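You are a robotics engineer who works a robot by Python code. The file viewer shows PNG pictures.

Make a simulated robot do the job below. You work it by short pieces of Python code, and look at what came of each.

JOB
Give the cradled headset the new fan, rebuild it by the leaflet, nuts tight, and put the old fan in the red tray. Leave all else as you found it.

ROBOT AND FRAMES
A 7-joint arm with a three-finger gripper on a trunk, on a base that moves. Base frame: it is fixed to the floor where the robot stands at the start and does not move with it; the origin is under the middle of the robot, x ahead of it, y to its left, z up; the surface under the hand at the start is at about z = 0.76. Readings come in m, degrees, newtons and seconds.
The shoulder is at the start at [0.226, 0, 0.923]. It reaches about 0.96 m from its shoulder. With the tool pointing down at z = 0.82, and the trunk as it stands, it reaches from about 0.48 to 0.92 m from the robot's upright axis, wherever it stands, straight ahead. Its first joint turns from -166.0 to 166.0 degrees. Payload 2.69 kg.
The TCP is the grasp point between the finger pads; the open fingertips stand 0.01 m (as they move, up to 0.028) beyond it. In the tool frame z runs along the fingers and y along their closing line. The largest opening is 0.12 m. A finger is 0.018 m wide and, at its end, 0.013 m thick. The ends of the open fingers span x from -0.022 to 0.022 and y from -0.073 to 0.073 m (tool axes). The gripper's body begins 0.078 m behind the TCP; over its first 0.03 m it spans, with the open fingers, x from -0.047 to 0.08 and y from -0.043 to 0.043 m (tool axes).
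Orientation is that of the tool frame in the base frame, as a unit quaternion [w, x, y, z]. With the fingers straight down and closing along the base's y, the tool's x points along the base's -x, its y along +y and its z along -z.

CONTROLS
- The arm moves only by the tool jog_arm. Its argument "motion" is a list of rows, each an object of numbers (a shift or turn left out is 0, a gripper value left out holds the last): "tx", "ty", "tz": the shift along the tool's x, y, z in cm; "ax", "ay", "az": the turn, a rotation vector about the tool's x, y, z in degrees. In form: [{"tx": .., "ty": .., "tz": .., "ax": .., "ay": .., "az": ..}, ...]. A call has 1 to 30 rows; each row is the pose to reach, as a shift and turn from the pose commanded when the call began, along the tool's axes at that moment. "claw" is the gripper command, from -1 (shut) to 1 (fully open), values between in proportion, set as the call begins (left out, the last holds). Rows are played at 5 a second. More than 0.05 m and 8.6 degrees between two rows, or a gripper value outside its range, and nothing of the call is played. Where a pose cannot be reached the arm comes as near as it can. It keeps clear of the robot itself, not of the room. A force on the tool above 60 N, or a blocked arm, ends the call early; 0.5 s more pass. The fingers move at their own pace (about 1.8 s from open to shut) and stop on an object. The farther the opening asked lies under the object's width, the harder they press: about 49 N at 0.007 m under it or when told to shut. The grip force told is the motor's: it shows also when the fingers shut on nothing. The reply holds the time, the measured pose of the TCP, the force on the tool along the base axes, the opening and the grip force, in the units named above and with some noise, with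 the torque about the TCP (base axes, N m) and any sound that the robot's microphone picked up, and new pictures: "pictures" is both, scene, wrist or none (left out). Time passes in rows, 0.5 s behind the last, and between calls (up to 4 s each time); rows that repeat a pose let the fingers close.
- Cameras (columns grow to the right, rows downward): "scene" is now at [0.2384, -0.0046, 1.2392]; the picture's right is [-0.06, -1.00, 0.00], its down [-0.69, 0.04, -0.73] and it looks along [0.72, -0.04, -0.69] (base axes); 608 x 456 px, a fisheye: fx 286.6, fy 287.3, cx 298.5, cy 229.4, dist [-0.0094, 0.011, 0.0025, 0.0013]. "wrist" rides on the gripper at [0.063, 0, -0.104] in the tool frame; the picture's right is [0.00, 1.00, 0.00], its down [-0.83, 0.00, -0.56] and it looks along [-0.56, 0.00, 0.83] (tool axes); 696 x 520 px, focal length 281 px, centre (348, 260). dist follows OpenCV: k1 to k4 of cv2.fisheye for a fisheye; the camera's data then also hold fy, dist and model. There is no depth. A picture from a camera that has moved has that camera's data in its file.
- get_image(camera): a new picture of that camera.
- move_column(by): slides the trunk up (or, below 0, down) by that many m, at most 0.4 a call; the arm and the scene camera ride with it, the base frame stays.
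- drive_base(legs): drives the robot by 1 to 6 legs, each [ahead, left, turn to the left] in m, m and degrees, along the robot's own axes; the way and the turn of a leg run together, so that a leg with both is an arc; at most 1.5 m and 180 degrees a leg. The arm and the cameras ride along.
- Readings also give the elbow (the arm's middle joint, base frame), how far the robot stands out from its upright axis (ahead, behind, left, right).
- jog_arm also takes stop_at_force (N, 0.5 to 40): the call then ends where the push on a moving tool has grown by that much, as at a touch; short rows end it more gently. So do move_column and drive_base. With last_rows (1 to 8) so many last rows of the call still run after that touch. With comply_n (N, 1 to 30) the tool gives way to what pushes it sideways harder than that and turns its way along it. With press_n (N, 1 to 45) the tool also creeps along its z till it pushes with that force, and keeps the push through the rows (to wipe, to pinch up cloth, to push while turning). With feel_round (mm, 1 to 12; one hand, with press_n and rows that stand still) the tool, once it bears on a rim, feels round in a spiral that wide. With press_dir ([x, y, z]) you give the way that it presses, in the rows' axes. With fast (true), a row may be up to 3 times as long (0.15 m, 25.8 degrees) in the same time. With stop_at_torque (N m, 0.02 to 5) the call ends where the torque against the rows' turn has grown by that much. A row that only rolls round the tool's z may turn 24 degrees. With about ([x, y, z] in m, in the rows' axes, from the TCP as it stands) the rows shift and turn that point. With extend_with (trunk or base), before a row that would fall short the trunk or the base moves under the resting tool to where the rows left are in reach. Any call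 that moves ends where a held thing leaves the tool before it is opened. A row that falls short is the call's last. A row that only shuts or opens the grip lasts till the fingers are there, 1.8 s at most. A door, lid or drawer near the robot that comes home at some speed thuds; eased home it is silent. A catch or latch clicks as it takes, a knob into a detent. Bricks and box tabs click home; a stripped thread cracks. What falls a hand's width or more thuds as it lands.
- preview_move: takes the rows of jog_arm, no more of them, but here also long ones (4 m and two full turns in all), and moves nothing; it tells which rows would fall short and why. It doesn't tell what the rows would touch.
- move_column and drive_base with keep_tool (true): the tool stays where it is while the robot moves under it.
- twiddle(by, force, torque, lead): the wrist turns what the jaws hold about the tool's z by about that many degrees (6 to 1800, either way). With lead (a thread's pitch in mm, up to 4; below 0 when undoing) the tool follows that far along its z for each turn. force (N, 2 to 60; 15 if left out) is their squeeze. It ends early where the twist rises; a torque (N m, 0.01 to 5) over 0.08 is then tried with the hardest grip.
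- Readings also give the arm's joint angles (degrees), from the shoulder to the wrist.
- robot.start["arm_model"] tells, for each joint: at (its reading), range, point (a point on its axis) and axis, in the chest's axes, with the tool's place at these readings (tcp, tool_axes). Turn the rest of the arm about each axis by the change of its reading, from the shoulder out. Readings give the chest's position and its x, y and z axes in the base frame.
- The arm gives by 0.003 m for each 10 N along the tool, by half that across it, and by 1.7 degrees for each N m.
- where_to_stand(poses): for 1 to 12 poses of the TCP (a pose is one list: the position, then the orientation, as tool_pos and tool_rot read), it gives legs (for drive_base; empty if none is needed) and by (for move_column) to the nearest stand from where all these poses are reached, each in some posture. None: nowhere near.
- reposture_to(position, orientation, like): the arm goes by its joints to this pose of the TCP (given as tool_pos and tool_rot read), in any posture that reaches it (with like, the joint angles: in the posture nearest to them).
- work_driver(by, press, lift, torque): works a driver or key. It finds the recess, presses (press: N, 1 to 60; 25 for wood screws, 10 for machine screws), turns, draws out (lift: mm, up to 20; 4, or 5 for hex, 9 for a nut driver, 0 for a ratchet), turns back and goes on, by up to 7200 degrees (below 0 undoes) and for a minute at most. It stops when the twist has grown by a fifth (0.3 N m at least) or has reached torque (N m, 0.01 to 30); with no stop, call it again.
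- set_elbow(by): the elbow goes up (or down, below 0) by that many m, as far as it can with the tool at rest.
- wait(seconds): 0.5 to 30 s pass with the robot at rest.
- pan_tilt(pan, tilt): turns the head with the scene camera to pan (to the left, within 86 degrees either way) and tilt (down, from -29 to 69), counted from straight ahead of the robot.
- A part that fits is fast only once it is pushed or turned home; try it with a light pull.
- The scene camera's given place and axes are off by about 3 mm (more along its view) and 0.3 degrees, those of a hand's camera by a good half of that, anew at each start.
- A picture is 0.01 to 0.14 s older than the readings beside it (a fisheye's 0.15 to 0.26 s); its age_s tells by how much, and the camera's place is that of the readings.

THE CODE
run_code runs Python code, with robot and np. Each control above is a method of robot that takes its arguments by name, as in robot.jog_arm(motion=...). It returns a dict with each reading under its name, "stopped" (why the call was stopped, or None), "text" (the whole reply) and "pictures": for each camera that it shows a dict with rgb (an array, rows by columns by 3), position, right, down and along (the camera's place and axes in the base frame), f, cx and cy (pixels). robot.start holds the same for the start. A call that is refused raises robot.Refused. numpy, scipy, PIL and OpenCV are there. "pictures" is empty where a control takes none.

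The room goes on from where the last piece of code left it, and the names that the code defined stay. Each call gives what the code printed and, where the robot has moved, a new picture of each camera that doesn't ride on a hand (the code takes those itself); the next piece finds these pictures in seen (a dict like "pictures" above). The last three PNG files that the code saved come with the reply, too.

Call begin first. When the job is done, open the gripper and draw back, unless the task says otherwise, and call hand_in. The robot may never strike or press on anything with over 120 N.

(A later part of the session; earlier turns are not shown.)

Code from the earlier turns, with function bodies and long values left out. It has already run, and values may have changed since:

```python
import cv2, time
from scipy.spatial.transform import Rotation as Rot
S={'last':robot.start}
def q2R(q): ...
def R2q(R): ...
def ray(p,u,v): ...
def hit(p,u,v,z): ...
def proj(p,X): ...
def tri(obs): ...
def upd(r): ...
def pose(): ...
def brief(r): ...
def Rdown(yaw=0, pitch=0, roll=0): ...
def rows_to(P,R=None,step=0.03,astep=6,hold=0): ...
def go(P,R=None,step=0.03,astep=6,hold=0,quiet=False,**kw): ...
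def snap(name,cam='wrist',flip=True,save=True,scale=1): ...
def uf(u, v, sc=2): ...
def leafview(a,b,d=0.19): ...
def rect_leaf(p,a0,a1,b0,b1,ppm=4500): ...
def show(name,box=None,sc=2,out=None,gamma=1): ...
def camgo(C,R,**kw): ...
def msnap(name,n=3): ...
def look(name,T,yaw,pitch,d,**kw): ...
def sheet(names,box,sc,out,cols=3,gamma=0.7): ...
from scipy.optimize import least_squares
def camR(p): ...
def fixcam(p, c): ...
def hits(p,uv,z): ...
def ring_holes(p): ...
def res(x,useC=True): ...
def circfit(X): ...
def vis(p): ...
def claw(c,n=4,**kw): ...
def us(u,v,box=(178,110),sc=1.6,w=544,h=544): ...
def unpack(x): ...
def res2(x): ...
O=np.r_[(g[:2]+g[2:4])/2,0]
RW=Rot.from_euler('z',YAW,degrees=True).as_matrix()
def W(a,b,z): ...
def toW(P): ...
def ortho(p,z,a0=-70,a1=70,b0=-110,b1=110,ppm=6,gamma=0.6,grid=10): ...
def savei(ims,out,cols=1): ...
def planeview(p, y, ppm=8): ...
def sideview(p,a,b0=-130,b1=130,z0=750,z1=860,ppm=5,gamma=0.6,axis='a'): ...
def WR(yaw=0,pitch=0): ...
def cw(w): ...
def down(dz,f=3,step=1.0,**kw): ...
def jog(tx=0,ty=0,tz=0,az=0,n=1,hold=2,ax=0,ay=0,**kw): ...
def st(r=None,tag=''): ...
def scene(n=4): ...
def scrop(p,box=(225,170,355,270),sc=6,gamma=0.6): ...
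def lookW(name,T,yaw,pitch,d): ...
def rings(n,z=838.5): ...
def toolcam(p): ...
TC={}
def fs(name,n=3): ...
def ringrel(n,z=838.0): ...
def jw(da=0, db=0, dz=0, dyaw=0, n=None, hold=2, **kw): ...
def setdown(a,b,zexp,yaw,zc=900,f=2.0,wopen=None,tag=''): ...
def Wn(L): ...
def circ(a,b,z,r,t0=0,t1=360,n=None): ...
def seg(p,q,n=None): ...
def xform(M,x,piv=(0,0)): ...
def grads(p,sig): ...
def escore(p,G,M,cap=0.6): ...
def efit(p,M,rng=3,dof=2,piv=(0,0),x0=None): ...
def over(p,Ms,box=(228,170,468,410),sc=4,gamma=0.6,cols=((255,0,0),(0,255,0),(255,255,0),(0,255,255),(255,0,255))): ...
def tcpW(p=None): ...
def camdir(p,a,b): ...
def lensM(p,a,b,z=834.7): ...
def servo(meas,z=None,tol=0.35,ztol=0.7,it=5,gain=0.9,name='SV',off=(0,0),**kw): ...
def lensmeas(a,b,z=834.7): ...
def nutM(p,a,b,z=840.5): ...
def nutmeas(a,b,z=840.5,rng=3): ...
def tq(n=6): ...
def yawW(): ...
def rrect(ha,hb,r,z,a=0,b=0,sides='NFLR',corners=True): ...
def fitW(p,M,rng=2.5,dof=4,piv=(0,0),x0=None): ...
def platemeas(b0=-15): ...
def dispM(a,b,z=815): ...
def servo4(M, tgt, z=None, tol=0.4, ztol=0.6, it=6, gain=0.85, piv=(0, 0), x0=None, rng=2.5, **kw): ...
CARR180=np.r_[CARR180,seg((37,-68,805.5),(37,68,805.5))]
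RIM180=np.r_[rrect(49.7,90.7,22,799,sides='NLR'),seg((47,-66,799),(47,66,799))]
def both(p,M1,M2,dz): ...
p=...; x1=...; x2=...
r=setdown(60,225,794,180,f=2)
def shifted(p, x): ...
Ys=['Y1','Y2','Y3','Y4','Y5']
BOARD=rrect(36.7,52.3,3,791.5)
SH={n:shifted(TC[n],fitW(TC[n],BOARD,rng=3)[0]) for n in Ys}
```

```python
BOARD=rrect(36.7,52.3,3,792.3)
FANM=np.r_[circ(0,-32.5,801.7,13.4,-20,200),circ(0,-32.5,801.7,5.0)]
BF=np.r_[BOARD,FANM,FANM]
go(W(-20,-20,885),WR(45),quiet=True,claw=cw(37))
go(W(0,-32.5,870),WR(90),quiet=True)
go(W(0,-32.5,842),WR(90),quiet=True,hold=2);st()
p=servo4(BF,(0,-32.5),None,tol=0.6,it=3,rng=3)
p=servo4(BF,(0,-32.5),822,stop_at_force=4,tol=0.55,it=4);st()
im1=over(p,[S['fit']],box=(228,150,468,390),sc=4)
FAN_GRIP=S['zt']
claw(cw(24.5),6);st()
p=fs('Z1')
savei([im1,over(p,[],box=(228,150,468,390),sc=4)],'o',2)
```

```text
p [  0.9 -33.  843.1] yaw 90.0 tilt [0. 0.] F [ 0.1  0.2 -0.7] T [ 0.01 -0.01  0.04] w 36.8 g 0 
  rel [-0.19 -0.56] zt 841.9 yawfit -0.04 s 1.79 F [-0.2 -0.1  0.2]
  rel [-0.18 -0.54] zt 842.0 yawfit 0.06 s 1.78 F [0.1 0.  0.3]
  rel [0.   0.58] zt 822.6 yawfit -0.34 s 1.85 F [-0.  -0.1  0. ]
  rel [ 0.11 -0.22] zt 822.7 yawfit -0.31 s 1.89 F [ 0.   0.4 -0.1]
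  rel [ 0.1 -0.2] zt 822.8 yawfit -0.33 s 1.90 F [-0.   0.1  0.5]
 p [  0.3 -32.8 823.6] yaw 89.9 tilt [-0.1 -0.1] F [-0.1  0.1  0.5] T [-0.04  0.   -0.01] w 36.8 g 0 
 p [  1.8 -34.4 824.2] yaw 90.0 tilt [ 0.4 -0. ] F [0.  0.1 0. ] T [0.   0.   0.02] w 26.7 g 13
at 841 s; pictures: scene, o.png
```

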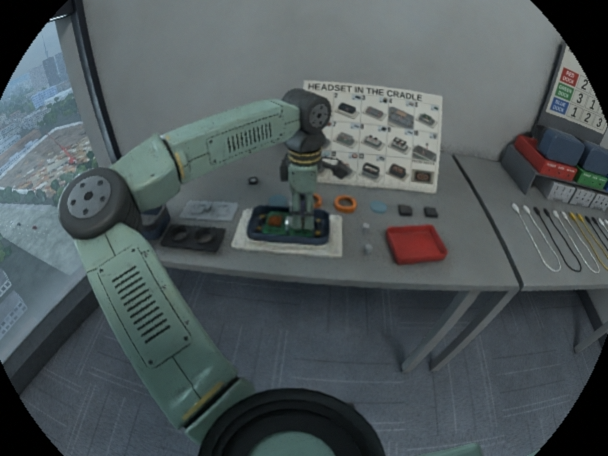

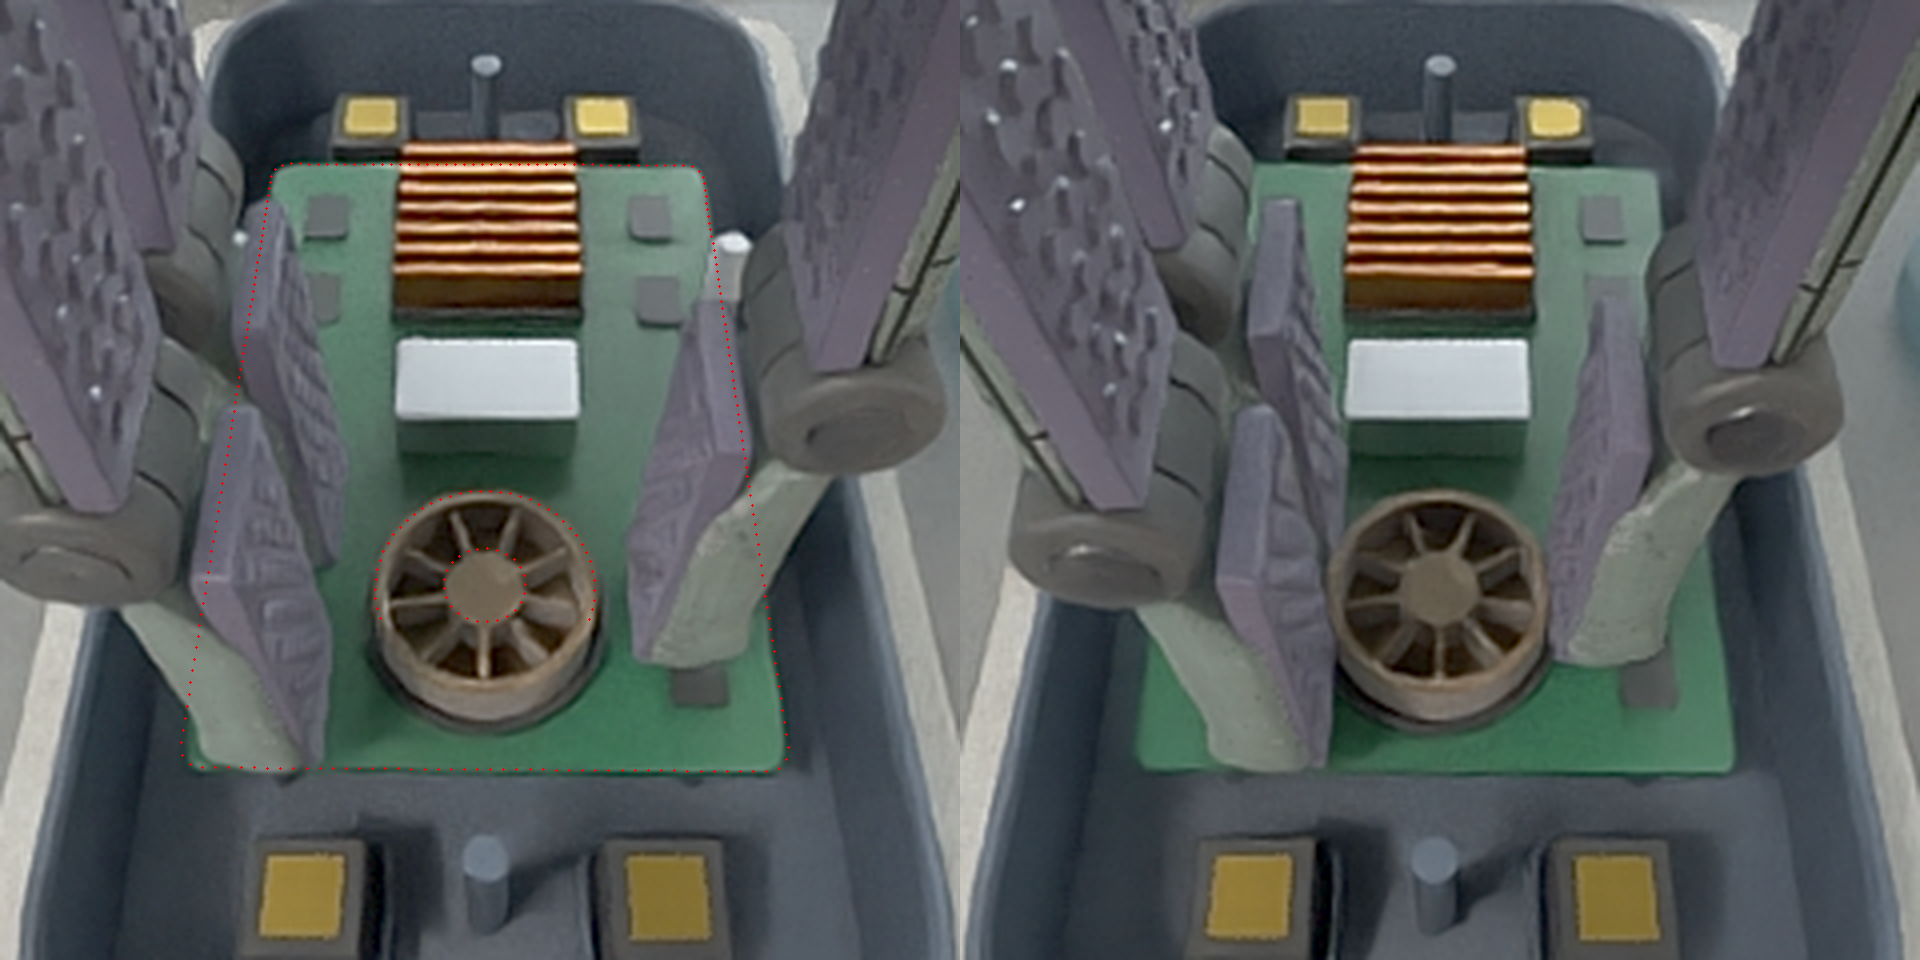

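```python
BREF=np.r_[rrect(49.7,90.7,22,799,sides='NFL'),seg((-28,-88,799),(28,-88,799))]
print(both(TC['Z1'],BOARD,BREF,0))
for i in range(2):
    r=jog(tz=-2,n=2,hold=3,stop_at_force=3);st()
p=fs('Z2');print(both(p,BOARD,BREF,0))
sheet(['Z1','Z2'],(228,150,468,390),4,'sh',gamma=0.6)
```

```text
(array([ 1.3376, -1.6054, -0.2872, -0.3441]), array([ 1.2743, -2.2755, -0.2058,  0.7191]), np.float64(1.5796811963782171), np.float64(1.7427873749924068))
 p [  2.3 -31.8 826.2] yaw 90.0 tilt [ 0.4 -0. ] F [0.  0.1 0. ] T [ 0.02 -0.03  0.02] w 26.7 g 13 
 p [  1.4 -33.7 828.2] yaw 90.0 tilt [ 0.4 -0. ] F [ 0.2 -0.3 -0.2] T [-0.    0.02 -0.01] w 26.7 g 13 
(array([ 0.7542, -1.2426, -0.2074,  1.1623]), array([ 1.1484, -1.7069, -0.3975,  1.0079]), np.float64(1.6612170404961308), np.float64(1.7640542712120855))
at 844 s; pictures: scene, sh.png
```

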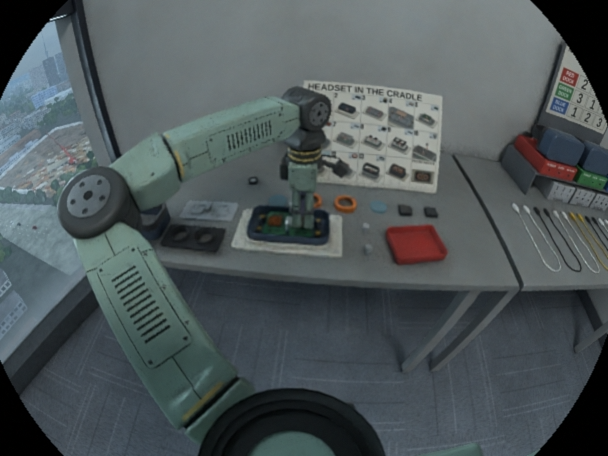

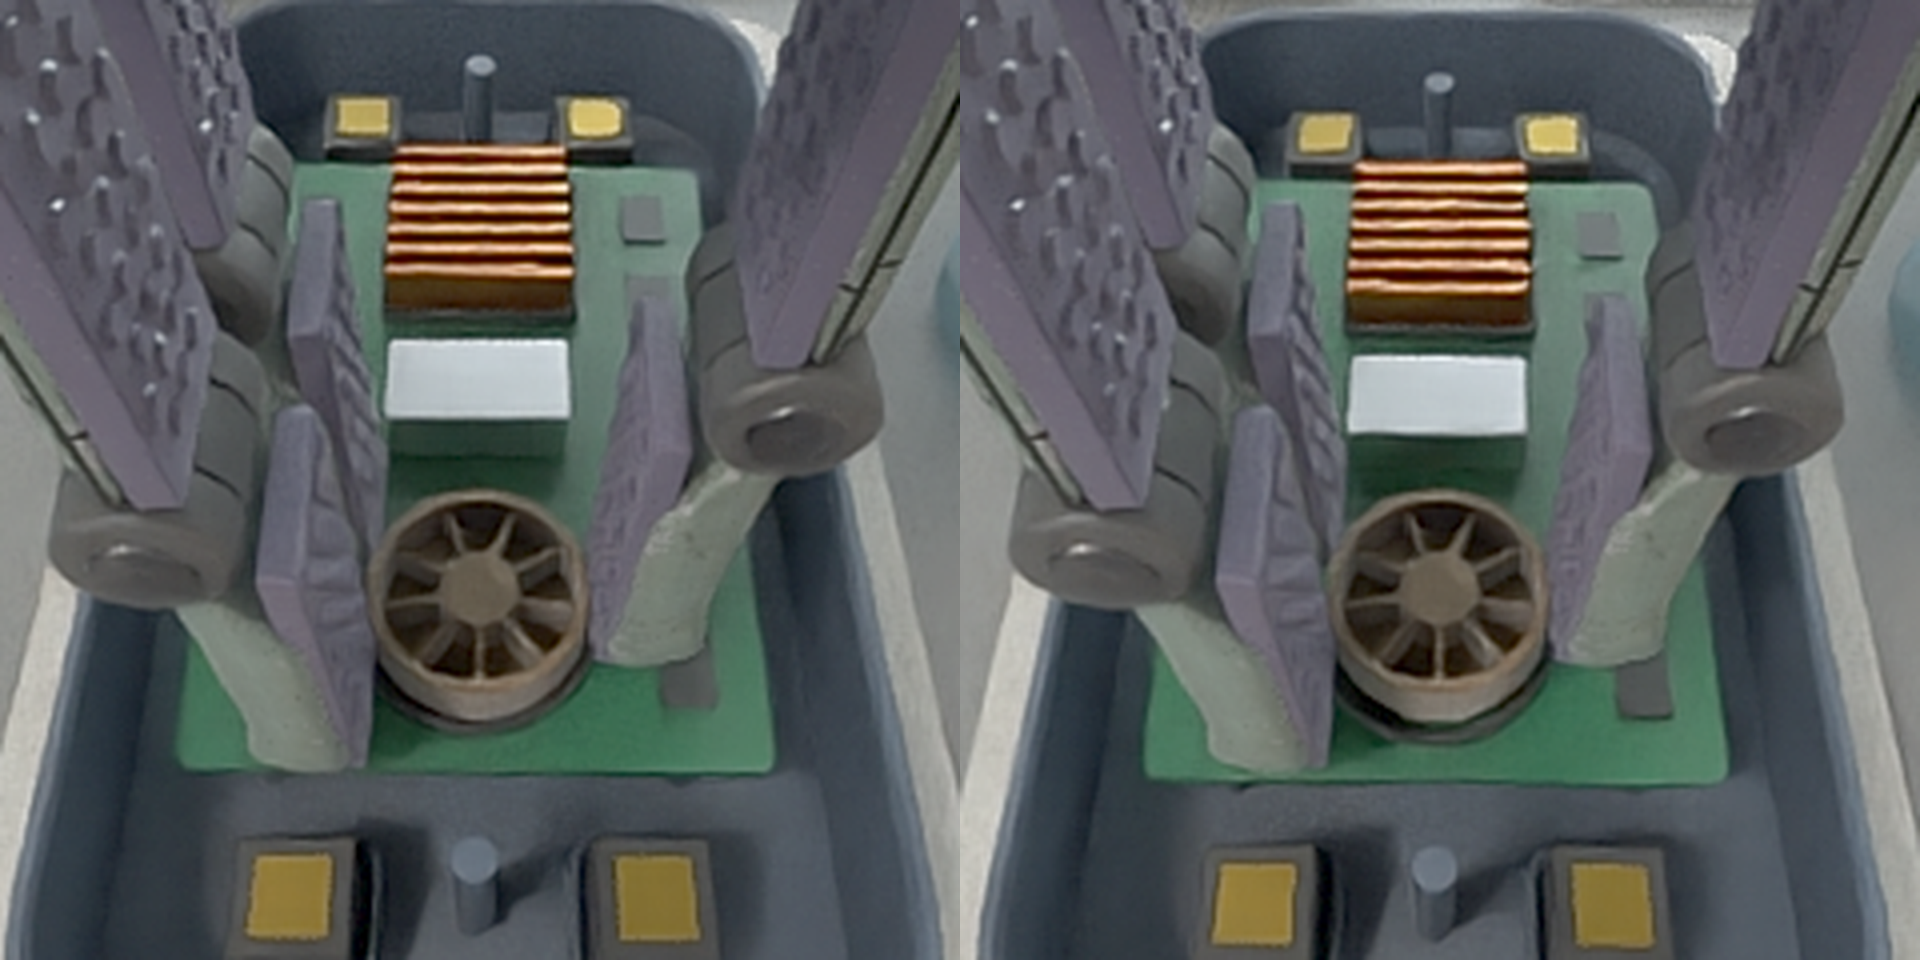

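```python
r=jog(tz=-6,n=3,hold=2,stop_at_force=4);fs('Z3')
r=jog(tz=-65,n=7,hold=0);st()
r=setdown(20,-435,793,90,f=1.8)
OLD_AT=tcpW()
assert r['stopped']
claw(cw(38),5);st();fs('Z4')
jog(tz=-105,n=7,hold=0)
fs('Z5')
for yaw in (0,90,180):
    for z in (900,792):
        print(yaw,z,robot.preview_move(motion=rows_to(W(201,136,z),WR(yaw))[-1:])['text'])
sheet(['Z4','Z5'],(148,100,548,420),2.3,'sh',gamma=0.6)
```

```text
p [  0.5 -31.4 899.3] yaw 90.0 tilt [ 0.4 -0. ] F [0.5 0.3 0.1] T [-0.01 -0.03 -0.01] w 26.7 g 14 
 p [  20.9 -435.9  794.3] yaw 90.0 tilt [ 0.  -0.2] F [-1.2  0.1  0.1] T [0.02 0.02 0.01] w 26.7 g 13 stopped in row 13: the force on the tool changed by as much as was asked; the commanded pose now lies on the row's line, as far along as the tool got
 p [  21.  -435.9  794.3] yaw 90.0 tilt [ 0.  -0.2] F [-0.1 -0.2  0.1] T [-0.03  0.04  0.01] w 38.6 g 0 
0 900 would fall short: row 1 (row 1: joint 7 at its end (1 is at the shoulder); short by 0.062 m and 10.0 degrees; no clear posture reaches the last pose from here; it does with the base 0.1 m ahead and 0.0 to the left; it does with the tool turned by [17.0, -24.0, 0.0] degrees about the base axes; with extend_with the robot looks for a place from which the rows are in reach)
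0 792 would fall short: row 1 (row 1: joint 7 at its end (1 is at the shoulder); short by 0.034 m and 5.0 degrees; the last pose is in reach with the trunk moved by 0.05 m; with extend_with the robot looks for a place from which the rows are in reach)
90 900 would fall short: row 1 (row 1: the arm is stretched; short by 0.058 m and 0.0 degrees; no clear posture reaches the last pose from here; it does with the base 0.1 m ahead and 0.0 to the left; it does with the tool turned by [-5.0, -30.0, 0.0] degrees about the base axes; with extend_with the robot looks for a place from which the rows are in reach)
90 792 would fall short: row 1 (row 1: the arm is stretched; short by 0.009 m and 0.0 degrees; the last pose is in reach with the trunk moved by 0.05 m; with extend_with the robot looks for a place from which the rows are in reach)
180 900 would fall short: row 1 (row 1: the arm is stretched; short by 0.058 m and 8.0 degrees; no clear posture reaches the last pose from here; it does with the base 0.1 m ahead and 0.0 to the left; it does with the tool turned by [17.0, -24.0, 0.0] degrees about the base axes; with extend_with the robot looks for a place from which the rows are in reach)
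180 792 would fall short: row 1 (row 1: the arm is stretched; short by 0.009 m and 1.0 degrees; the last pose is in reach with the trunk moved by 0.05 m; with extend_with the robot looks for a place from which the rows are in reach)
at 860 s; pictures: scene, sh.png
```

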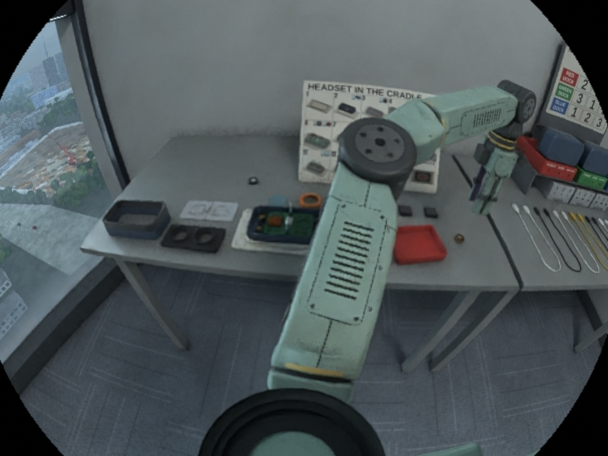

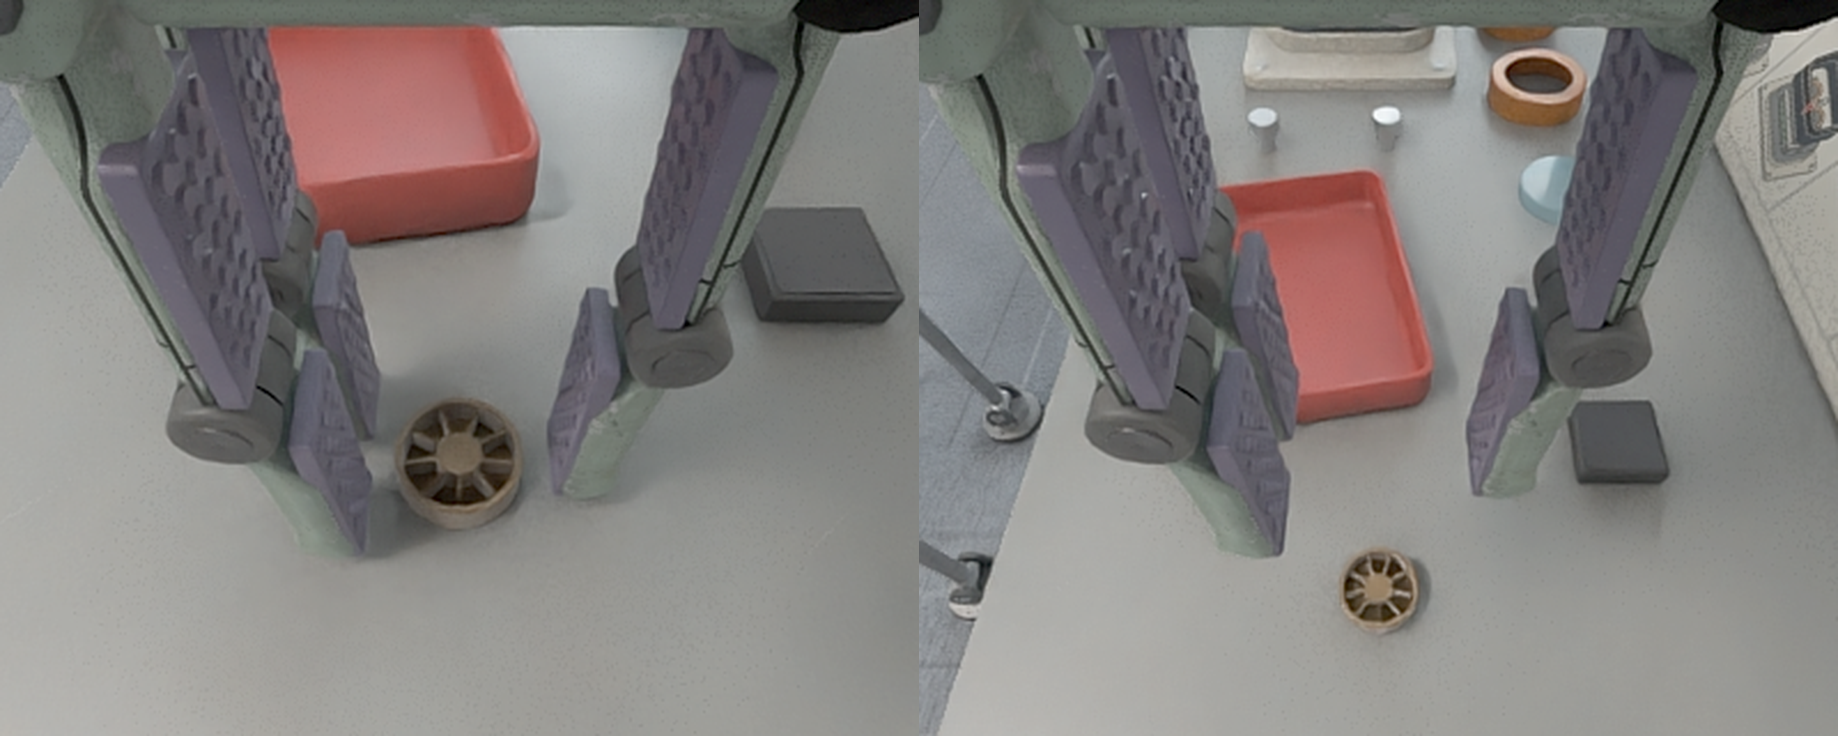

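```python
go(W(0,-150,920),WR(90),quiet=True,claw=1)
r=upd(robot.move_column(by=0.10,keep_tool=True));st();print(r['joint angles'],r['elbow'],r['trunk travel left (down, up)'])
lookW('E1',W(0,-20,795),90,0,0.18)
x,s=fitW(TC['E1'],BOARD,rng=3);print(x,s)
savei([ortho(shifted(TC['E1'],x),794.5,-22,22,-55,-11,ppm=14,gamma=0.5,grid=5),over(TC['E1'],[xform(BOARD,x)],box=(248,180,448,380),sc=3)],'o2',2)
for z in (860,830,792):
    print(z,robot.preview_move(motion=rows_to(W(201,136,z),WR(90))[-1:])['text'])
```

```text
p [  -0.3 -148.9  917.9] yaw 89.9 tilt [-0.2 -0. ] F [ 0.6 -0.1 -0.6] T [-0.01  0.01  0.  ] w 119.7 g 0 
[-33.7, 108.2, 83.6, 99.9, 70.7, 93.0, 31.6] [0.5266, 0.1601, 1.1221] [-0.586, 0.027]
[ 0.4361 -1.0747 -0.4899 -0.0948] 2.269564655607988
860 every row is in reach
830 every row is in reach
792 every row is in reach
at 867 s; pictures: scene, o2.png
```

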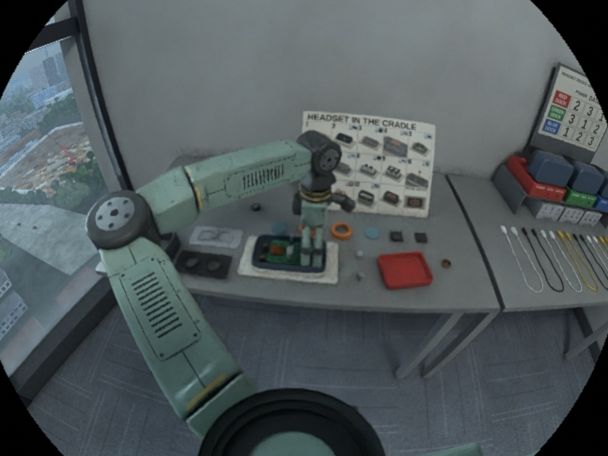

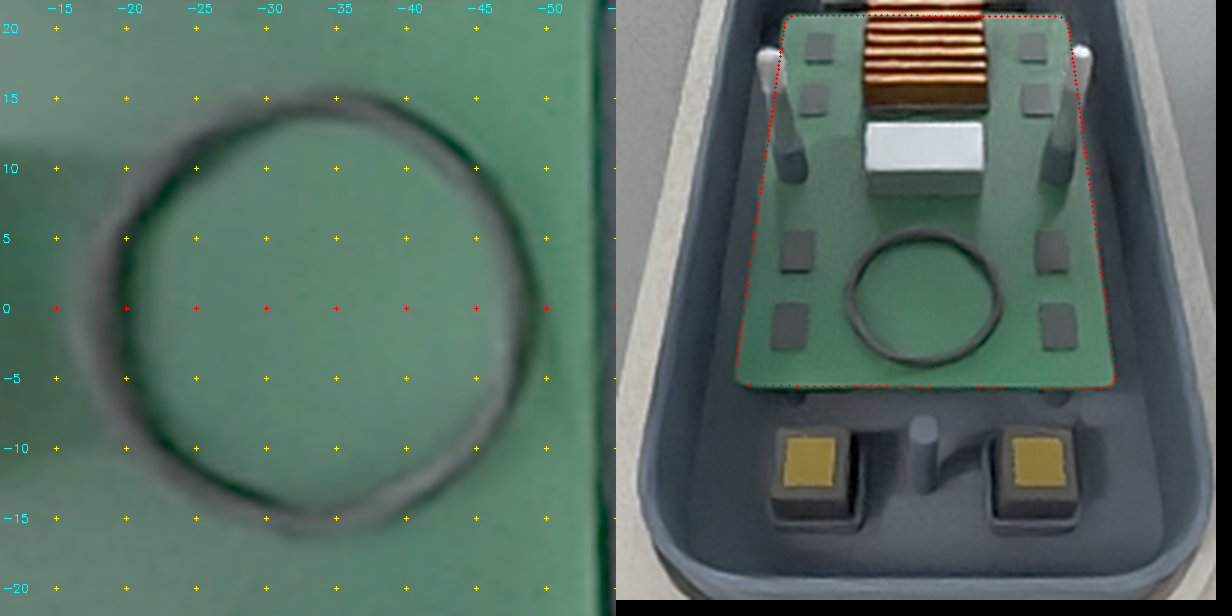

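```python
go(W(60,60,890),WR(70),quiet=True,claw=cw(42))
go(W(185,130,850),WR(60),quiet=True,step=0.02,hold=1);st()
p=fs('E2');print(S['last']['joint angles'])
savei([ortho(p,772,170,230,105,165,ppm=12,gamma=0.5,grid=5),over(p,[],box=(228,150,468,390),sc=3)],'o2',2)
```

```text
p [187.  129.2 853.3] yaw 60.0 tilt [ 0.2 -0. ] F [ 0.6 -0.2 -0.4] T [ 0.01  0.   -0.03] w 42.3 g 0 
[-24.5, 97.6, 92.0, 35.1, 84.2, 94.7, 118.6]
at 871 s; pictures: scene, o2.png
```

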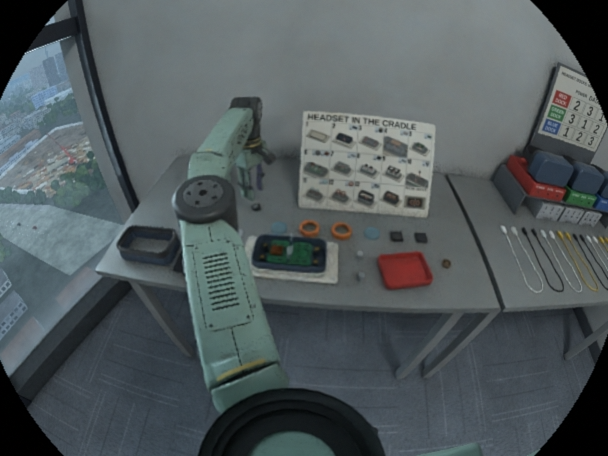

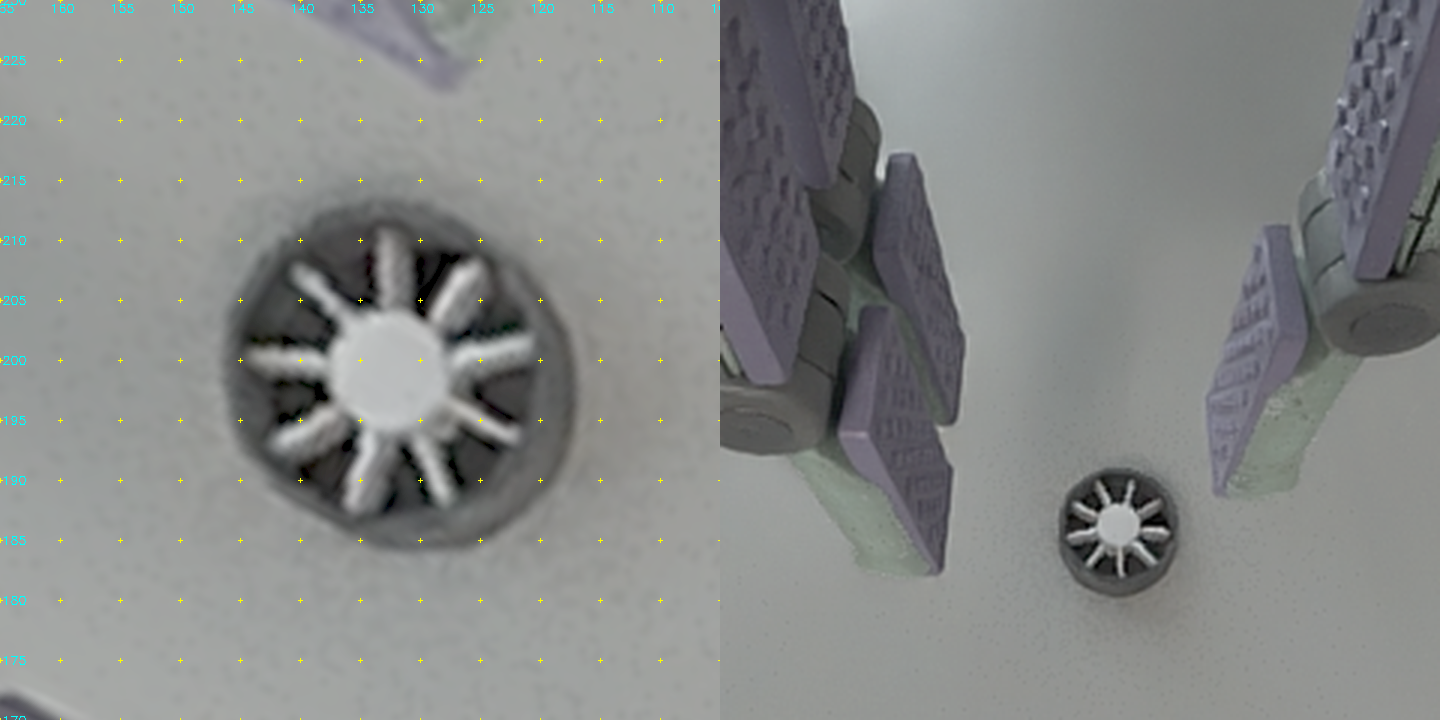

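```python
def fanM(p,a,b,z):
    t=camdir(p,a,b);return np.r_[circ(a,b,z,13.4,t-105,t+105),circ(a,b,z,5.1)]
def fanmeas(a,b,z):
    def f(p):
        x,s=efit(p,fanM(p,a,b,z),rng=4);S['fit']=xform(fanM(p,a,b,z),x);return np.array([a,b])+x-tcpW(p)[:2]
    return f
go(W(199.3,132.7,812),WR(62),quiet=True,step=0.015,hold=2);st()
p=servo(fanmeas(199.3,132.7,772),None,tol=0.6,it=3)
jw(0,0,793-tcpW()[2],stop_at_force=4)
p=servo(fanmeas(199.3,132.7,772),793,tol=0.5,ztol=1.1,stop_at_force=4,it=4)
im1=over(p,[S['fit']],box=(268,210,428,370),sc=5)
claw(cw(24.5),6);st();NEW_GRIP=tcpW()
p=fs('E3');print(fanmeas(199.3,132.7,772)(p))
savei([im1,over(p,[S['fit']],box=(268,210,428,370),sc=5)],'o',2)
```

```text
p [199.6 132.  810.2] yaw 62.2 tilt [-0.2  0. ] F [-0.1  0.5 -0.5] T [ 0.01  0.03 -0.02] w 42.3 g 0 
  rel [ 0.51 -0.13] z 810.2 F [-0.4  0.1  0.1]
  rel [ 1.18 -0.93] z 792.7 F [-0.3  0.1  0.1]
  rel [-1.44  0.24] z 792.7 F [-0.4 -0.2 -0.2]
  rel [0.52 0.76] z 794.1 F [-0.4  0.   0.4]
  rel [-0.41  0.69] z 792.4 F [ 0.1 -0.2 -0.1]
 p [200.7 132.6 792.1] yaw 62.1 tilt [-0.2  0. ] F [-0.2  0.1  0.3] T [0.01 0.02 0.  ] w 27.3 g 11 
[-0.7765  0.3538]
at 880 s; pictures: scene, o.png
```

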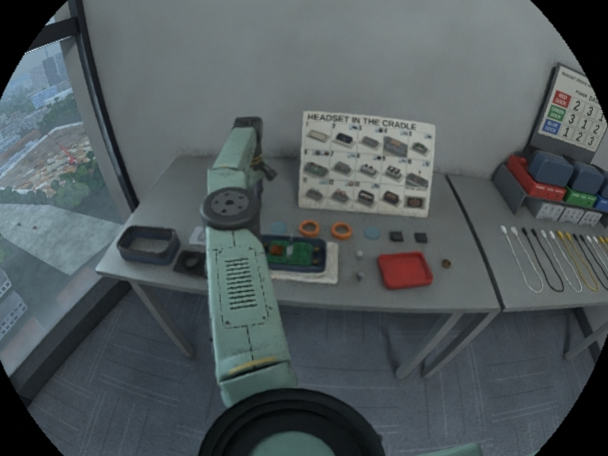

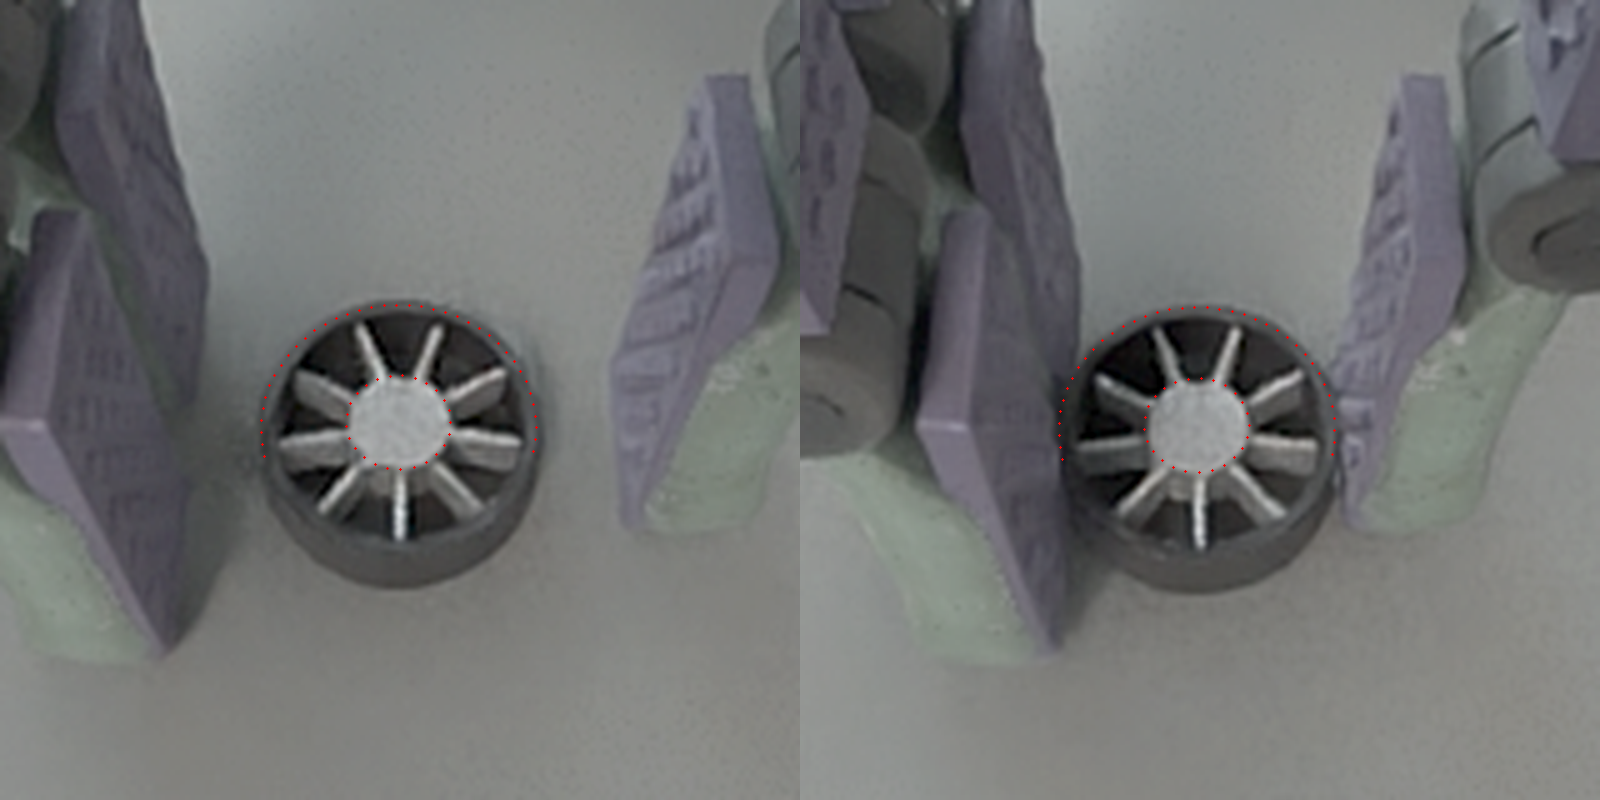

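```python
def patch(p,a,b,z,h,ppm=4):
    B,A=np.meshgrid(b+np.arange(-h*ppm,h*ppm+1)/ppm,a+np.arange(-h*ppm,h*ppm+1)/ppm)
    uv=proj(p,Wn(np.stack([A,B,np.full(A.shape,z)],-1).reshape(-1,3))).reshape(A.shape+(2,)).astype(np.float32)
    g=cv2.remap(np.sqrt(p['rgb'].astype(np.float32)+4),uv[...,0],uv[...,1],cv2.INTER_CUBIC)
    return cv2.GaussianBlur(g,(0,0),1.2)
def match(ref,p,f,h=6,rng=4,ppm=4):
    T=patch(ref,*f,h,ppm);I=patch(p,*f,h+rng,ppm)
    R=cv2.matchTemplate(I,T,cv2.TM_CCOEFF_NORMED);i,j=np.unravel_index(R.argmax(),R.shape)
    if not(0<i<R.shape[0]-1 and 0<j<R.shape[1]-1): return None
    di=0.5*(R[i-1,j]-R[i+1,j])/(R[i-1,j]-2*R[i,j]+R[i+1,j]);dj=0.5*(R[i,j-1]-R[i,j+1])/(R[i,j-1]-2*R[i,j]+R[i,j+1])
    return (i+di)/ppm-rng,(j+dj)/ppm-rng,R[i,j]
def register(ref,p,feats,h=6,rng=4,verbose=False,minc=0.8):
    # returns x such that shifted(p,x) sees the features where ref sees them
    obs=[]
    for f in feats:
        m=match(ref,p,f[:3],f[3] if len(f)>3 else h,rng)
        if verbose: print('     ',f,None if m is None else np.round(m,2))
        if m and m[2]>minc: obs.append((np.array(f[:3],float),proj(p,Wn([f[0]+m[0],f[1]+m[1],f[2]]))[0]))
    F=Wn(np.array([o[0] for o in obs]));U=np.array([o[1] for o in obs])
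    o=least_squares(lambda x:np.r_[(proj(shifted(p,x),F)-U).ravel()/0.2,x[3]/1.5,x[2]/0.5],np.zeros(4),loss='soft_l1')
    return o.x,len(obs),np.sqrt(np.mean(o.fun[:-2]**2))*0.2
def tcp_in(p,x):
    c,s=np.cos(np.radians(-x[2])),np.sin(np.radians(-x[2]));t=tcpW(p)-[x[0],x[1],x[3]]
    return np.array([c*t[0]-s*t[1],s*t[0]+c*t[1],t[2]])
def yaw_of(p):
    R=RW.T@p['tR'];return np.degrees(np.arctan2(-R[0,1],R[1,1]))
def servoR(ref,feats,tgt,z=None,yaw=None,tol=0.35,ztol=0.7,it=6,gain=0.8,**kw):
    for i in range(it):
        p=fs('SV',2);x,n,e=register(ref,p,feats);t=tcp_in(p,x);rel=np.array(tgt[:2])-t[:2];dz=0 if z is None else z-t[2]
        dy=0 if yaw is None else (yaw-(yaw_of(p)-x[2])+180)%360-180
        print('  rel',rel.round(2),'z %.1f dyaw %.2f n %d e %.2f'%(t[2],dy,n,e),'F',np.round(S['last'].get('mean force'),1))
        S['t']=t;S['x']=x
        if (np.abs(rel).max()<tol and abs(dz)<ztol and abs(dy)<0.25) or i==it-1: return p
        g=gain if np.abs(rel).max()>1 else 0.55
        r=jw(rel[0]*g,rel[1]*g,dz*(0.9 if abs(dz)>3 else 0.7) if abs(dz)>=ztol else 0,dy if abs(dy)>0.15 else 0,**kw)
        if r['stopped']: st();return fs('SV',2)
x,s=fitW(TC['Z1'],BOARD);REFZ=shifted(TC['Z1'],x);FAN_T=tcp_in(TC['Z1'],x);print(FAN_T)
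FB=[(20,-65,790),(-20,-65,790),(20,65,790),(-20,65,790),(0,-66,804,4),(0,0,802,8),(34,-50,792),(-34,-50,792),(28,40,793),(0,20,802,8)]
for n in ('Z2','Z3'):
    x,k,e=register(REFZ,TC[n],FB,verbose=(n=='Z3'));print(n,tcp_in(TC[n],x),k,e)
jog(tz=-50,n=6,hold=0)
go(W(120,90,880),WR(75),quiet=True,step=0.02)
go(W(0,-32.7,880),WR(90),quiet=True,step=0.02)
go(W(0,-32.7,836),WR(90),quiet=True,step=0.015,hold=2);st()
p=servoR(REFZ,FB,FAN_T,None,it=4)
savei([over(TC['Z3'],[],box=(228,150,468,390),sc=4),over(p,[],box=(228,150,468,390),sc=4)],'o',2)
```

```text
[  0.5997 -32.8319 824.5441]
Z2 [  0.6504 -32.8446 828.3205] 10 1.5996484883379036
      (20, -65, 790) [ 0.5  -0.15  0.97]
      (-20, -65, 790) [0.35 0.04 0.98]
      (20, 65, 790) [ 0.91 -0.37  0.94]
      (-20, 65, 790) [1.   0.08 0.96]
      (0, -66, 804, 4) [0.64 0.12 0.97]
      (0, 0, 802, 8) None
      (34, -50, 792) [ 0.79 -0.26  0.94]
      (-34, -50, 792) [ 0.26 -0.17  0.97]
      (28, 40, 793) [ 1.12 -0.21  0.95]
      (0, 20, 802, 8) None
Z3 [  0.4047 -32.924  834.2106] 8 0.2878040394213085
 p [ -0.4 -33.7 837.1] yaw 89.9 tilt [-0.1 -0.2] F [ 0.1  0.1 -0.9] T [-0.01 -0.    0.04] w 27.3 g 11 
  rel [1.1  0.18] z 838.1 dyaw 0.00 n 9 e 1.48 F [-0.4 -0.4 -0.4]
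  rel [ 0.14 -0.  ] z 838.0 dyaw 0.00 n 10 e 1.25 F [ 0.4 -0.2  0. ]
at 889 s; pictures: scene, o.png
```

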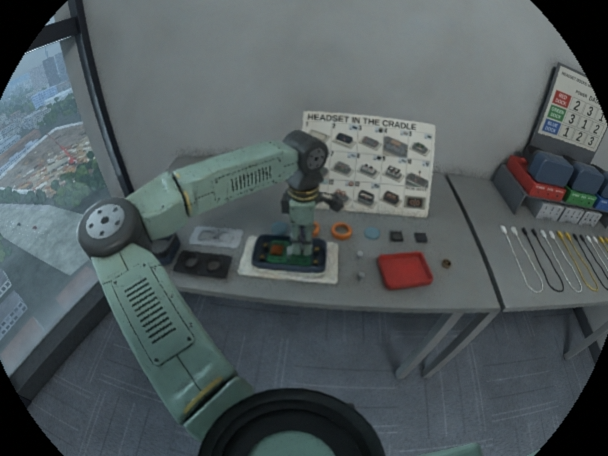

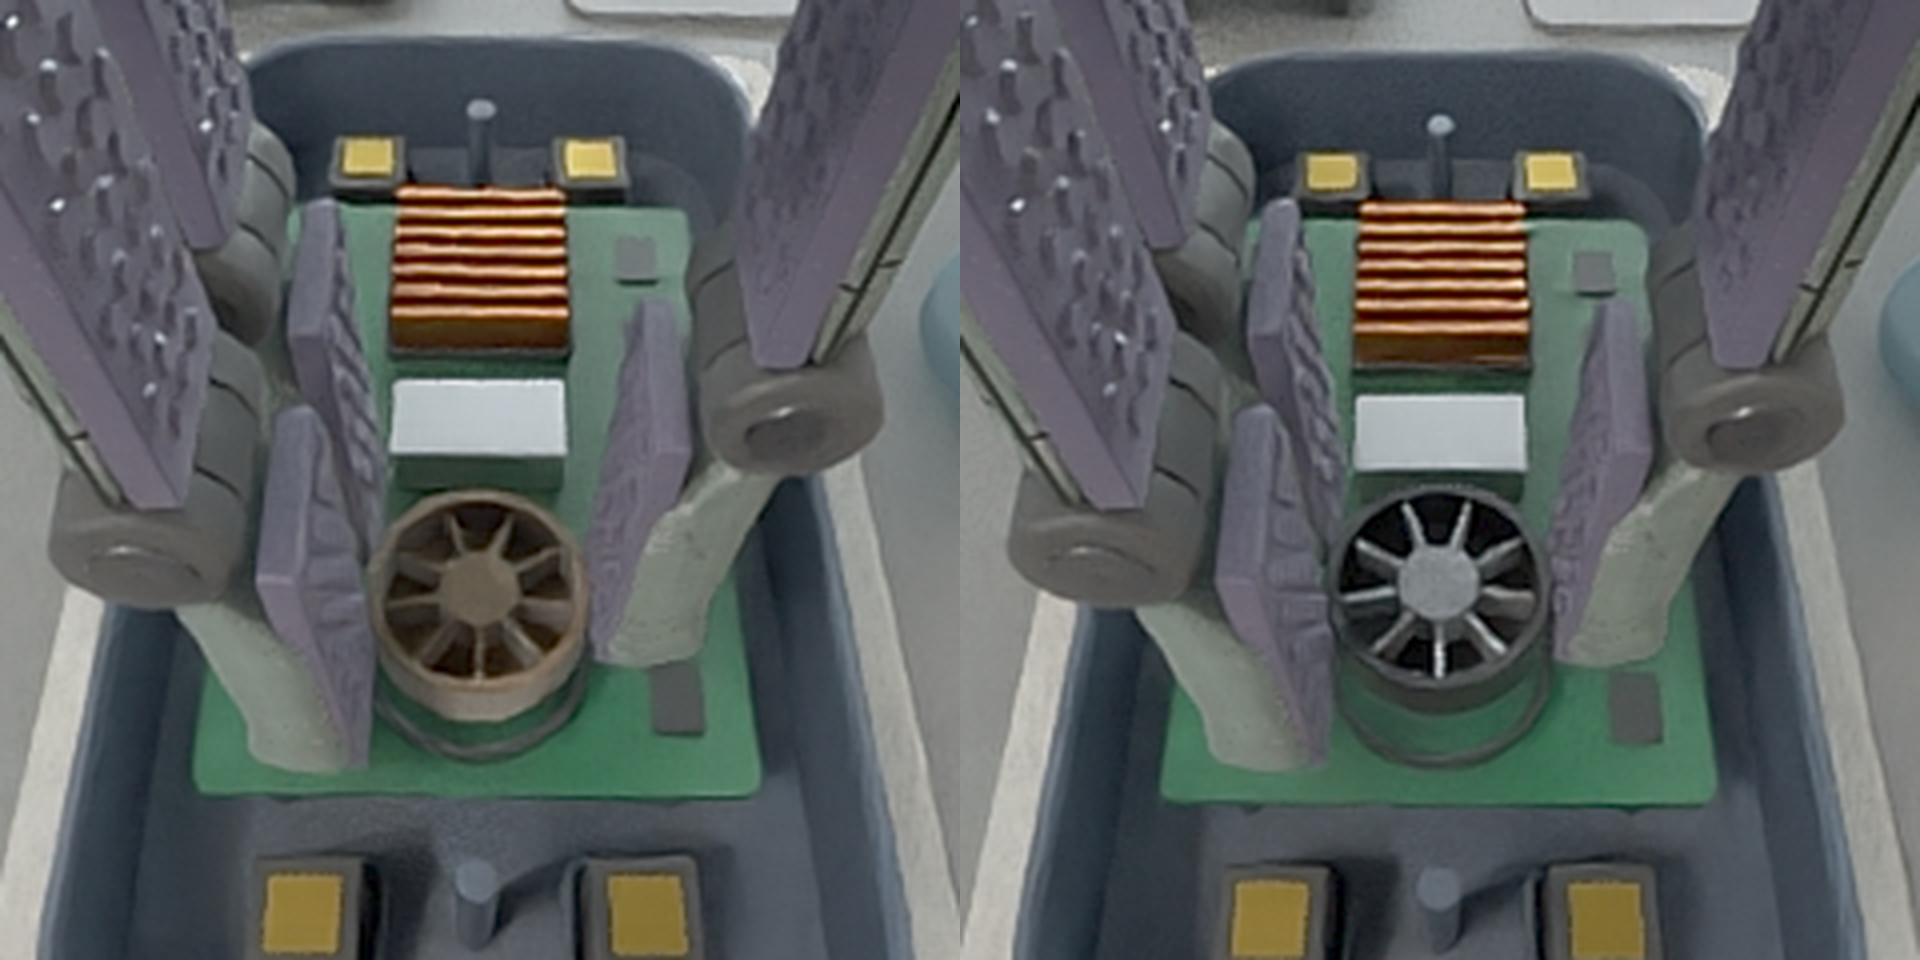

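```python
FB=[f for f in FB if f[:2] not in ((0,0),(0,20))]+[(10,0,802,5)]
p=servoR(REFZ,FB,FAN_T,827.5,it=6,tol=0.3,ztol=0.9,stop_at_force=3)
r=down(8,1.8,0.4);st()
p=fs('E4');x,n,e=register(REFZ,p,FB);print(tcp_in(p,x),n,e)
savei([over(TC['Z1'],[],box=(268,210,428,370),sc=5),over(p,[],box=(268,210,428,370),sc=5)],'o',2)
```

```text
rel [ 0.17 -0.03] z 837.9 dyaw 0.00 n 9 e 0.27 F [0.1 0.  0.2]
  rel [ 0.18 -0.49] z 828.4 dyaw 0.00 n 9 e 0.21 F [ 0.  -0.2  0.2]
  rel [ 0.15 -0.45] z 828.4 dyaw 0.00 n 9 e 0.24 F [-0.4 -0.1  0. ]
  rel [ 0.15 -0.46] z 828.4 dyaw 0.00 n 9 e 0.23 F [ 0.5  0.1 -0.2]
  rel [ 0.16 -0.45] z 828.4 dyaw 0.00 n 9 e 0.23 F [-0.3  0.2  0.1]
  rel [ 0.13 -0.46] z 827.5 dyaw 0.00 n 9 e 0.21 F [ 0. -0. -0.]
 p [  1.9 -32.8 821.1] yaw 89.9 tilt [-0.1 -0.2] F [-0.8  0.1  0.6] T [ 0.03  0.01 -0.03] w 27.3 g 11 stopped in row 18: the force on the tool changed by as much as was asked; the commanded pose now lies on the row's line, as far along as the tool got
[  0.8366 -32.6758 822.0824] 9 0.2447437831017831
at 900 s; pictures: scene, o.png
```

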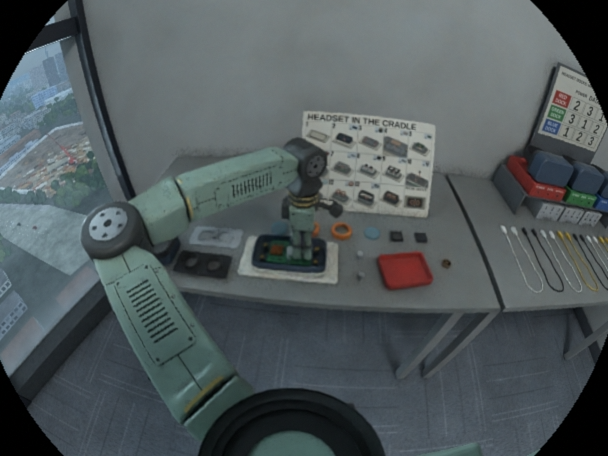

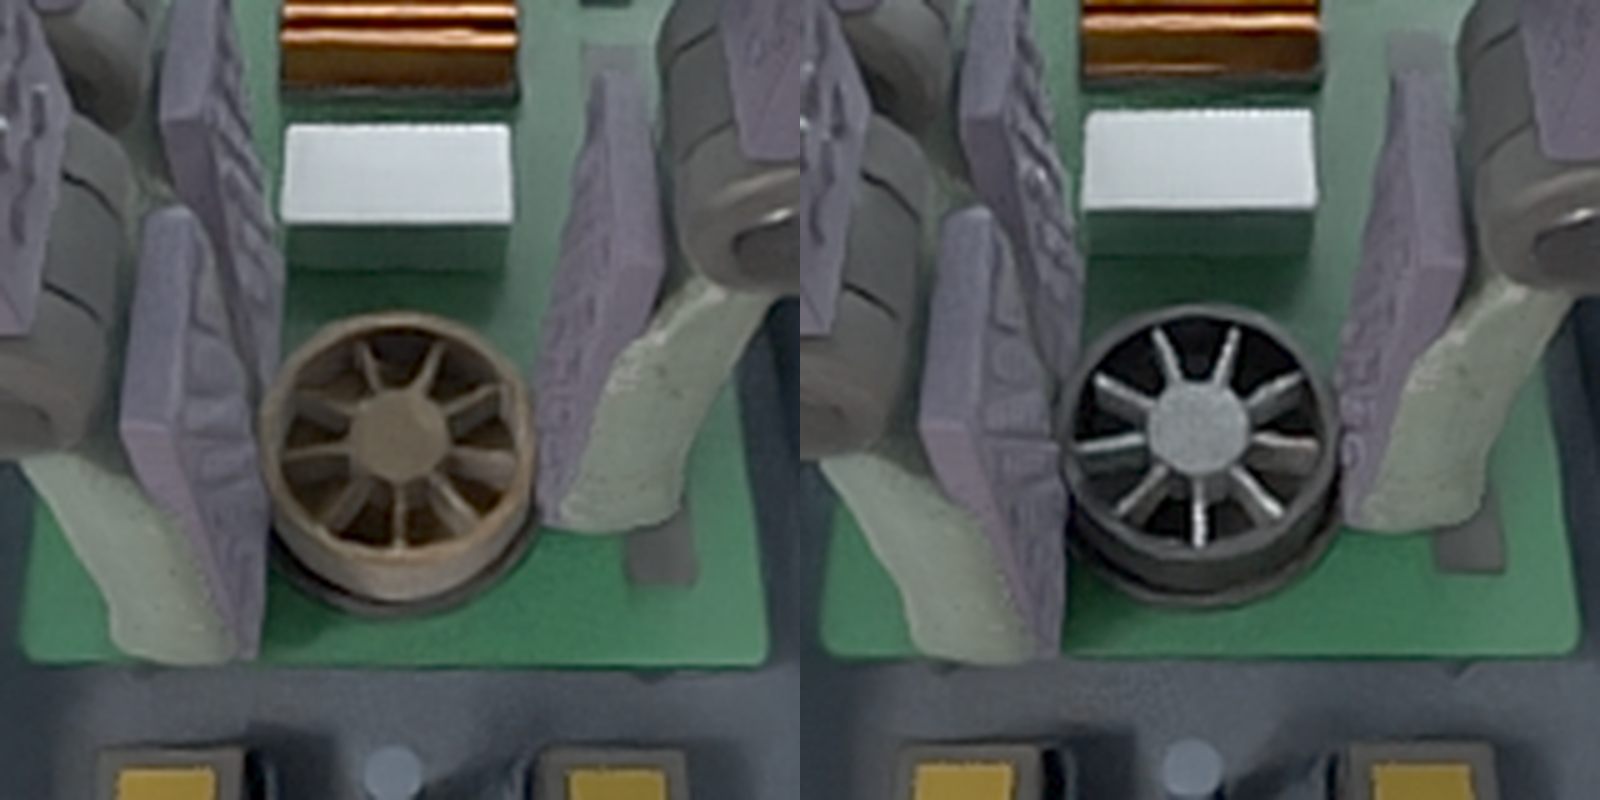

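```python
r=jog(tz=1.2,n=3,hold=3);st()
r=jog(tz=-1.0,n=1,hold=2);st()
claw(cw(37),5);st()
jog(tz=-60,n=8,hold=0)
claw(1,2)
lookW('Y6',W(0,0,795),90,0,0.18)
lookW('Y7',W(0,0,795),135,0,0.18)
lookW('Y8',W(0,0,795),180,0,0.18)
FB2=[(20,-65,790),(-20,-65,790),(20,65,790),(-20,65,790),(0,-66,804,4),(34,-50,792),(-34,-50,792),(34,50,792),(-34,50,792),(10,0,802,6),(-10,0,802,6)]
ims=[[],[]]
for a,b in (('Y3','Y6'),('Y2','Y7'),('Y1','Y8')):
    x,n,e=register(SH[a],TC[b],FB2);print(x,n,e)
    ims[0].append(ortho(SH[a],800.5,-22,22,-55,-11,ppm=11,gamma=0.5,grid=5));ims[1].append(ortho(shifted(TC[b],x),800.5,-22,22,-55,-11,ppm=11,gamma=0.5,grid=5))
savei(ims[0]+ims[1],'o',3)
show('Y8',(188,150,508,420),4,gamma=0.55)
```

```text
p [  1.9 -32.8 821.1] yaw 89.9 tilt [-0.1 -0.2] F [0.2 0.1 2.3] T [ 0.01  0.01 -0.03] w 27.3 g 10 
 p [  1.8 -32.7 821.1] yaw 89.9 tilt [-0.1 -0.2] F [-0.1 -0.4  0.3] T [0.01 0.   0.01] w 27.3 g 11 
 p [  1.8 -32.7 821.1] yaw 89.9 tilt [-0.1 -0.2] F [-0.1 -0.1 -0.1] T [-0.03 -0.02  0.03] w 37.5 g 0 
[ 1.2952 -0.9358 -0.2235  1.6528] 11 0.35441952897964857
[ 0.4457 -2.306  -0.1503 -0.063 ] 11 0.24889680244879747
[ 2.0211 -1.0158 -0.1773  1.8776] 11 0.37751204303056296
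at 914 s; pictures: scene, o.png, Y8.png
```

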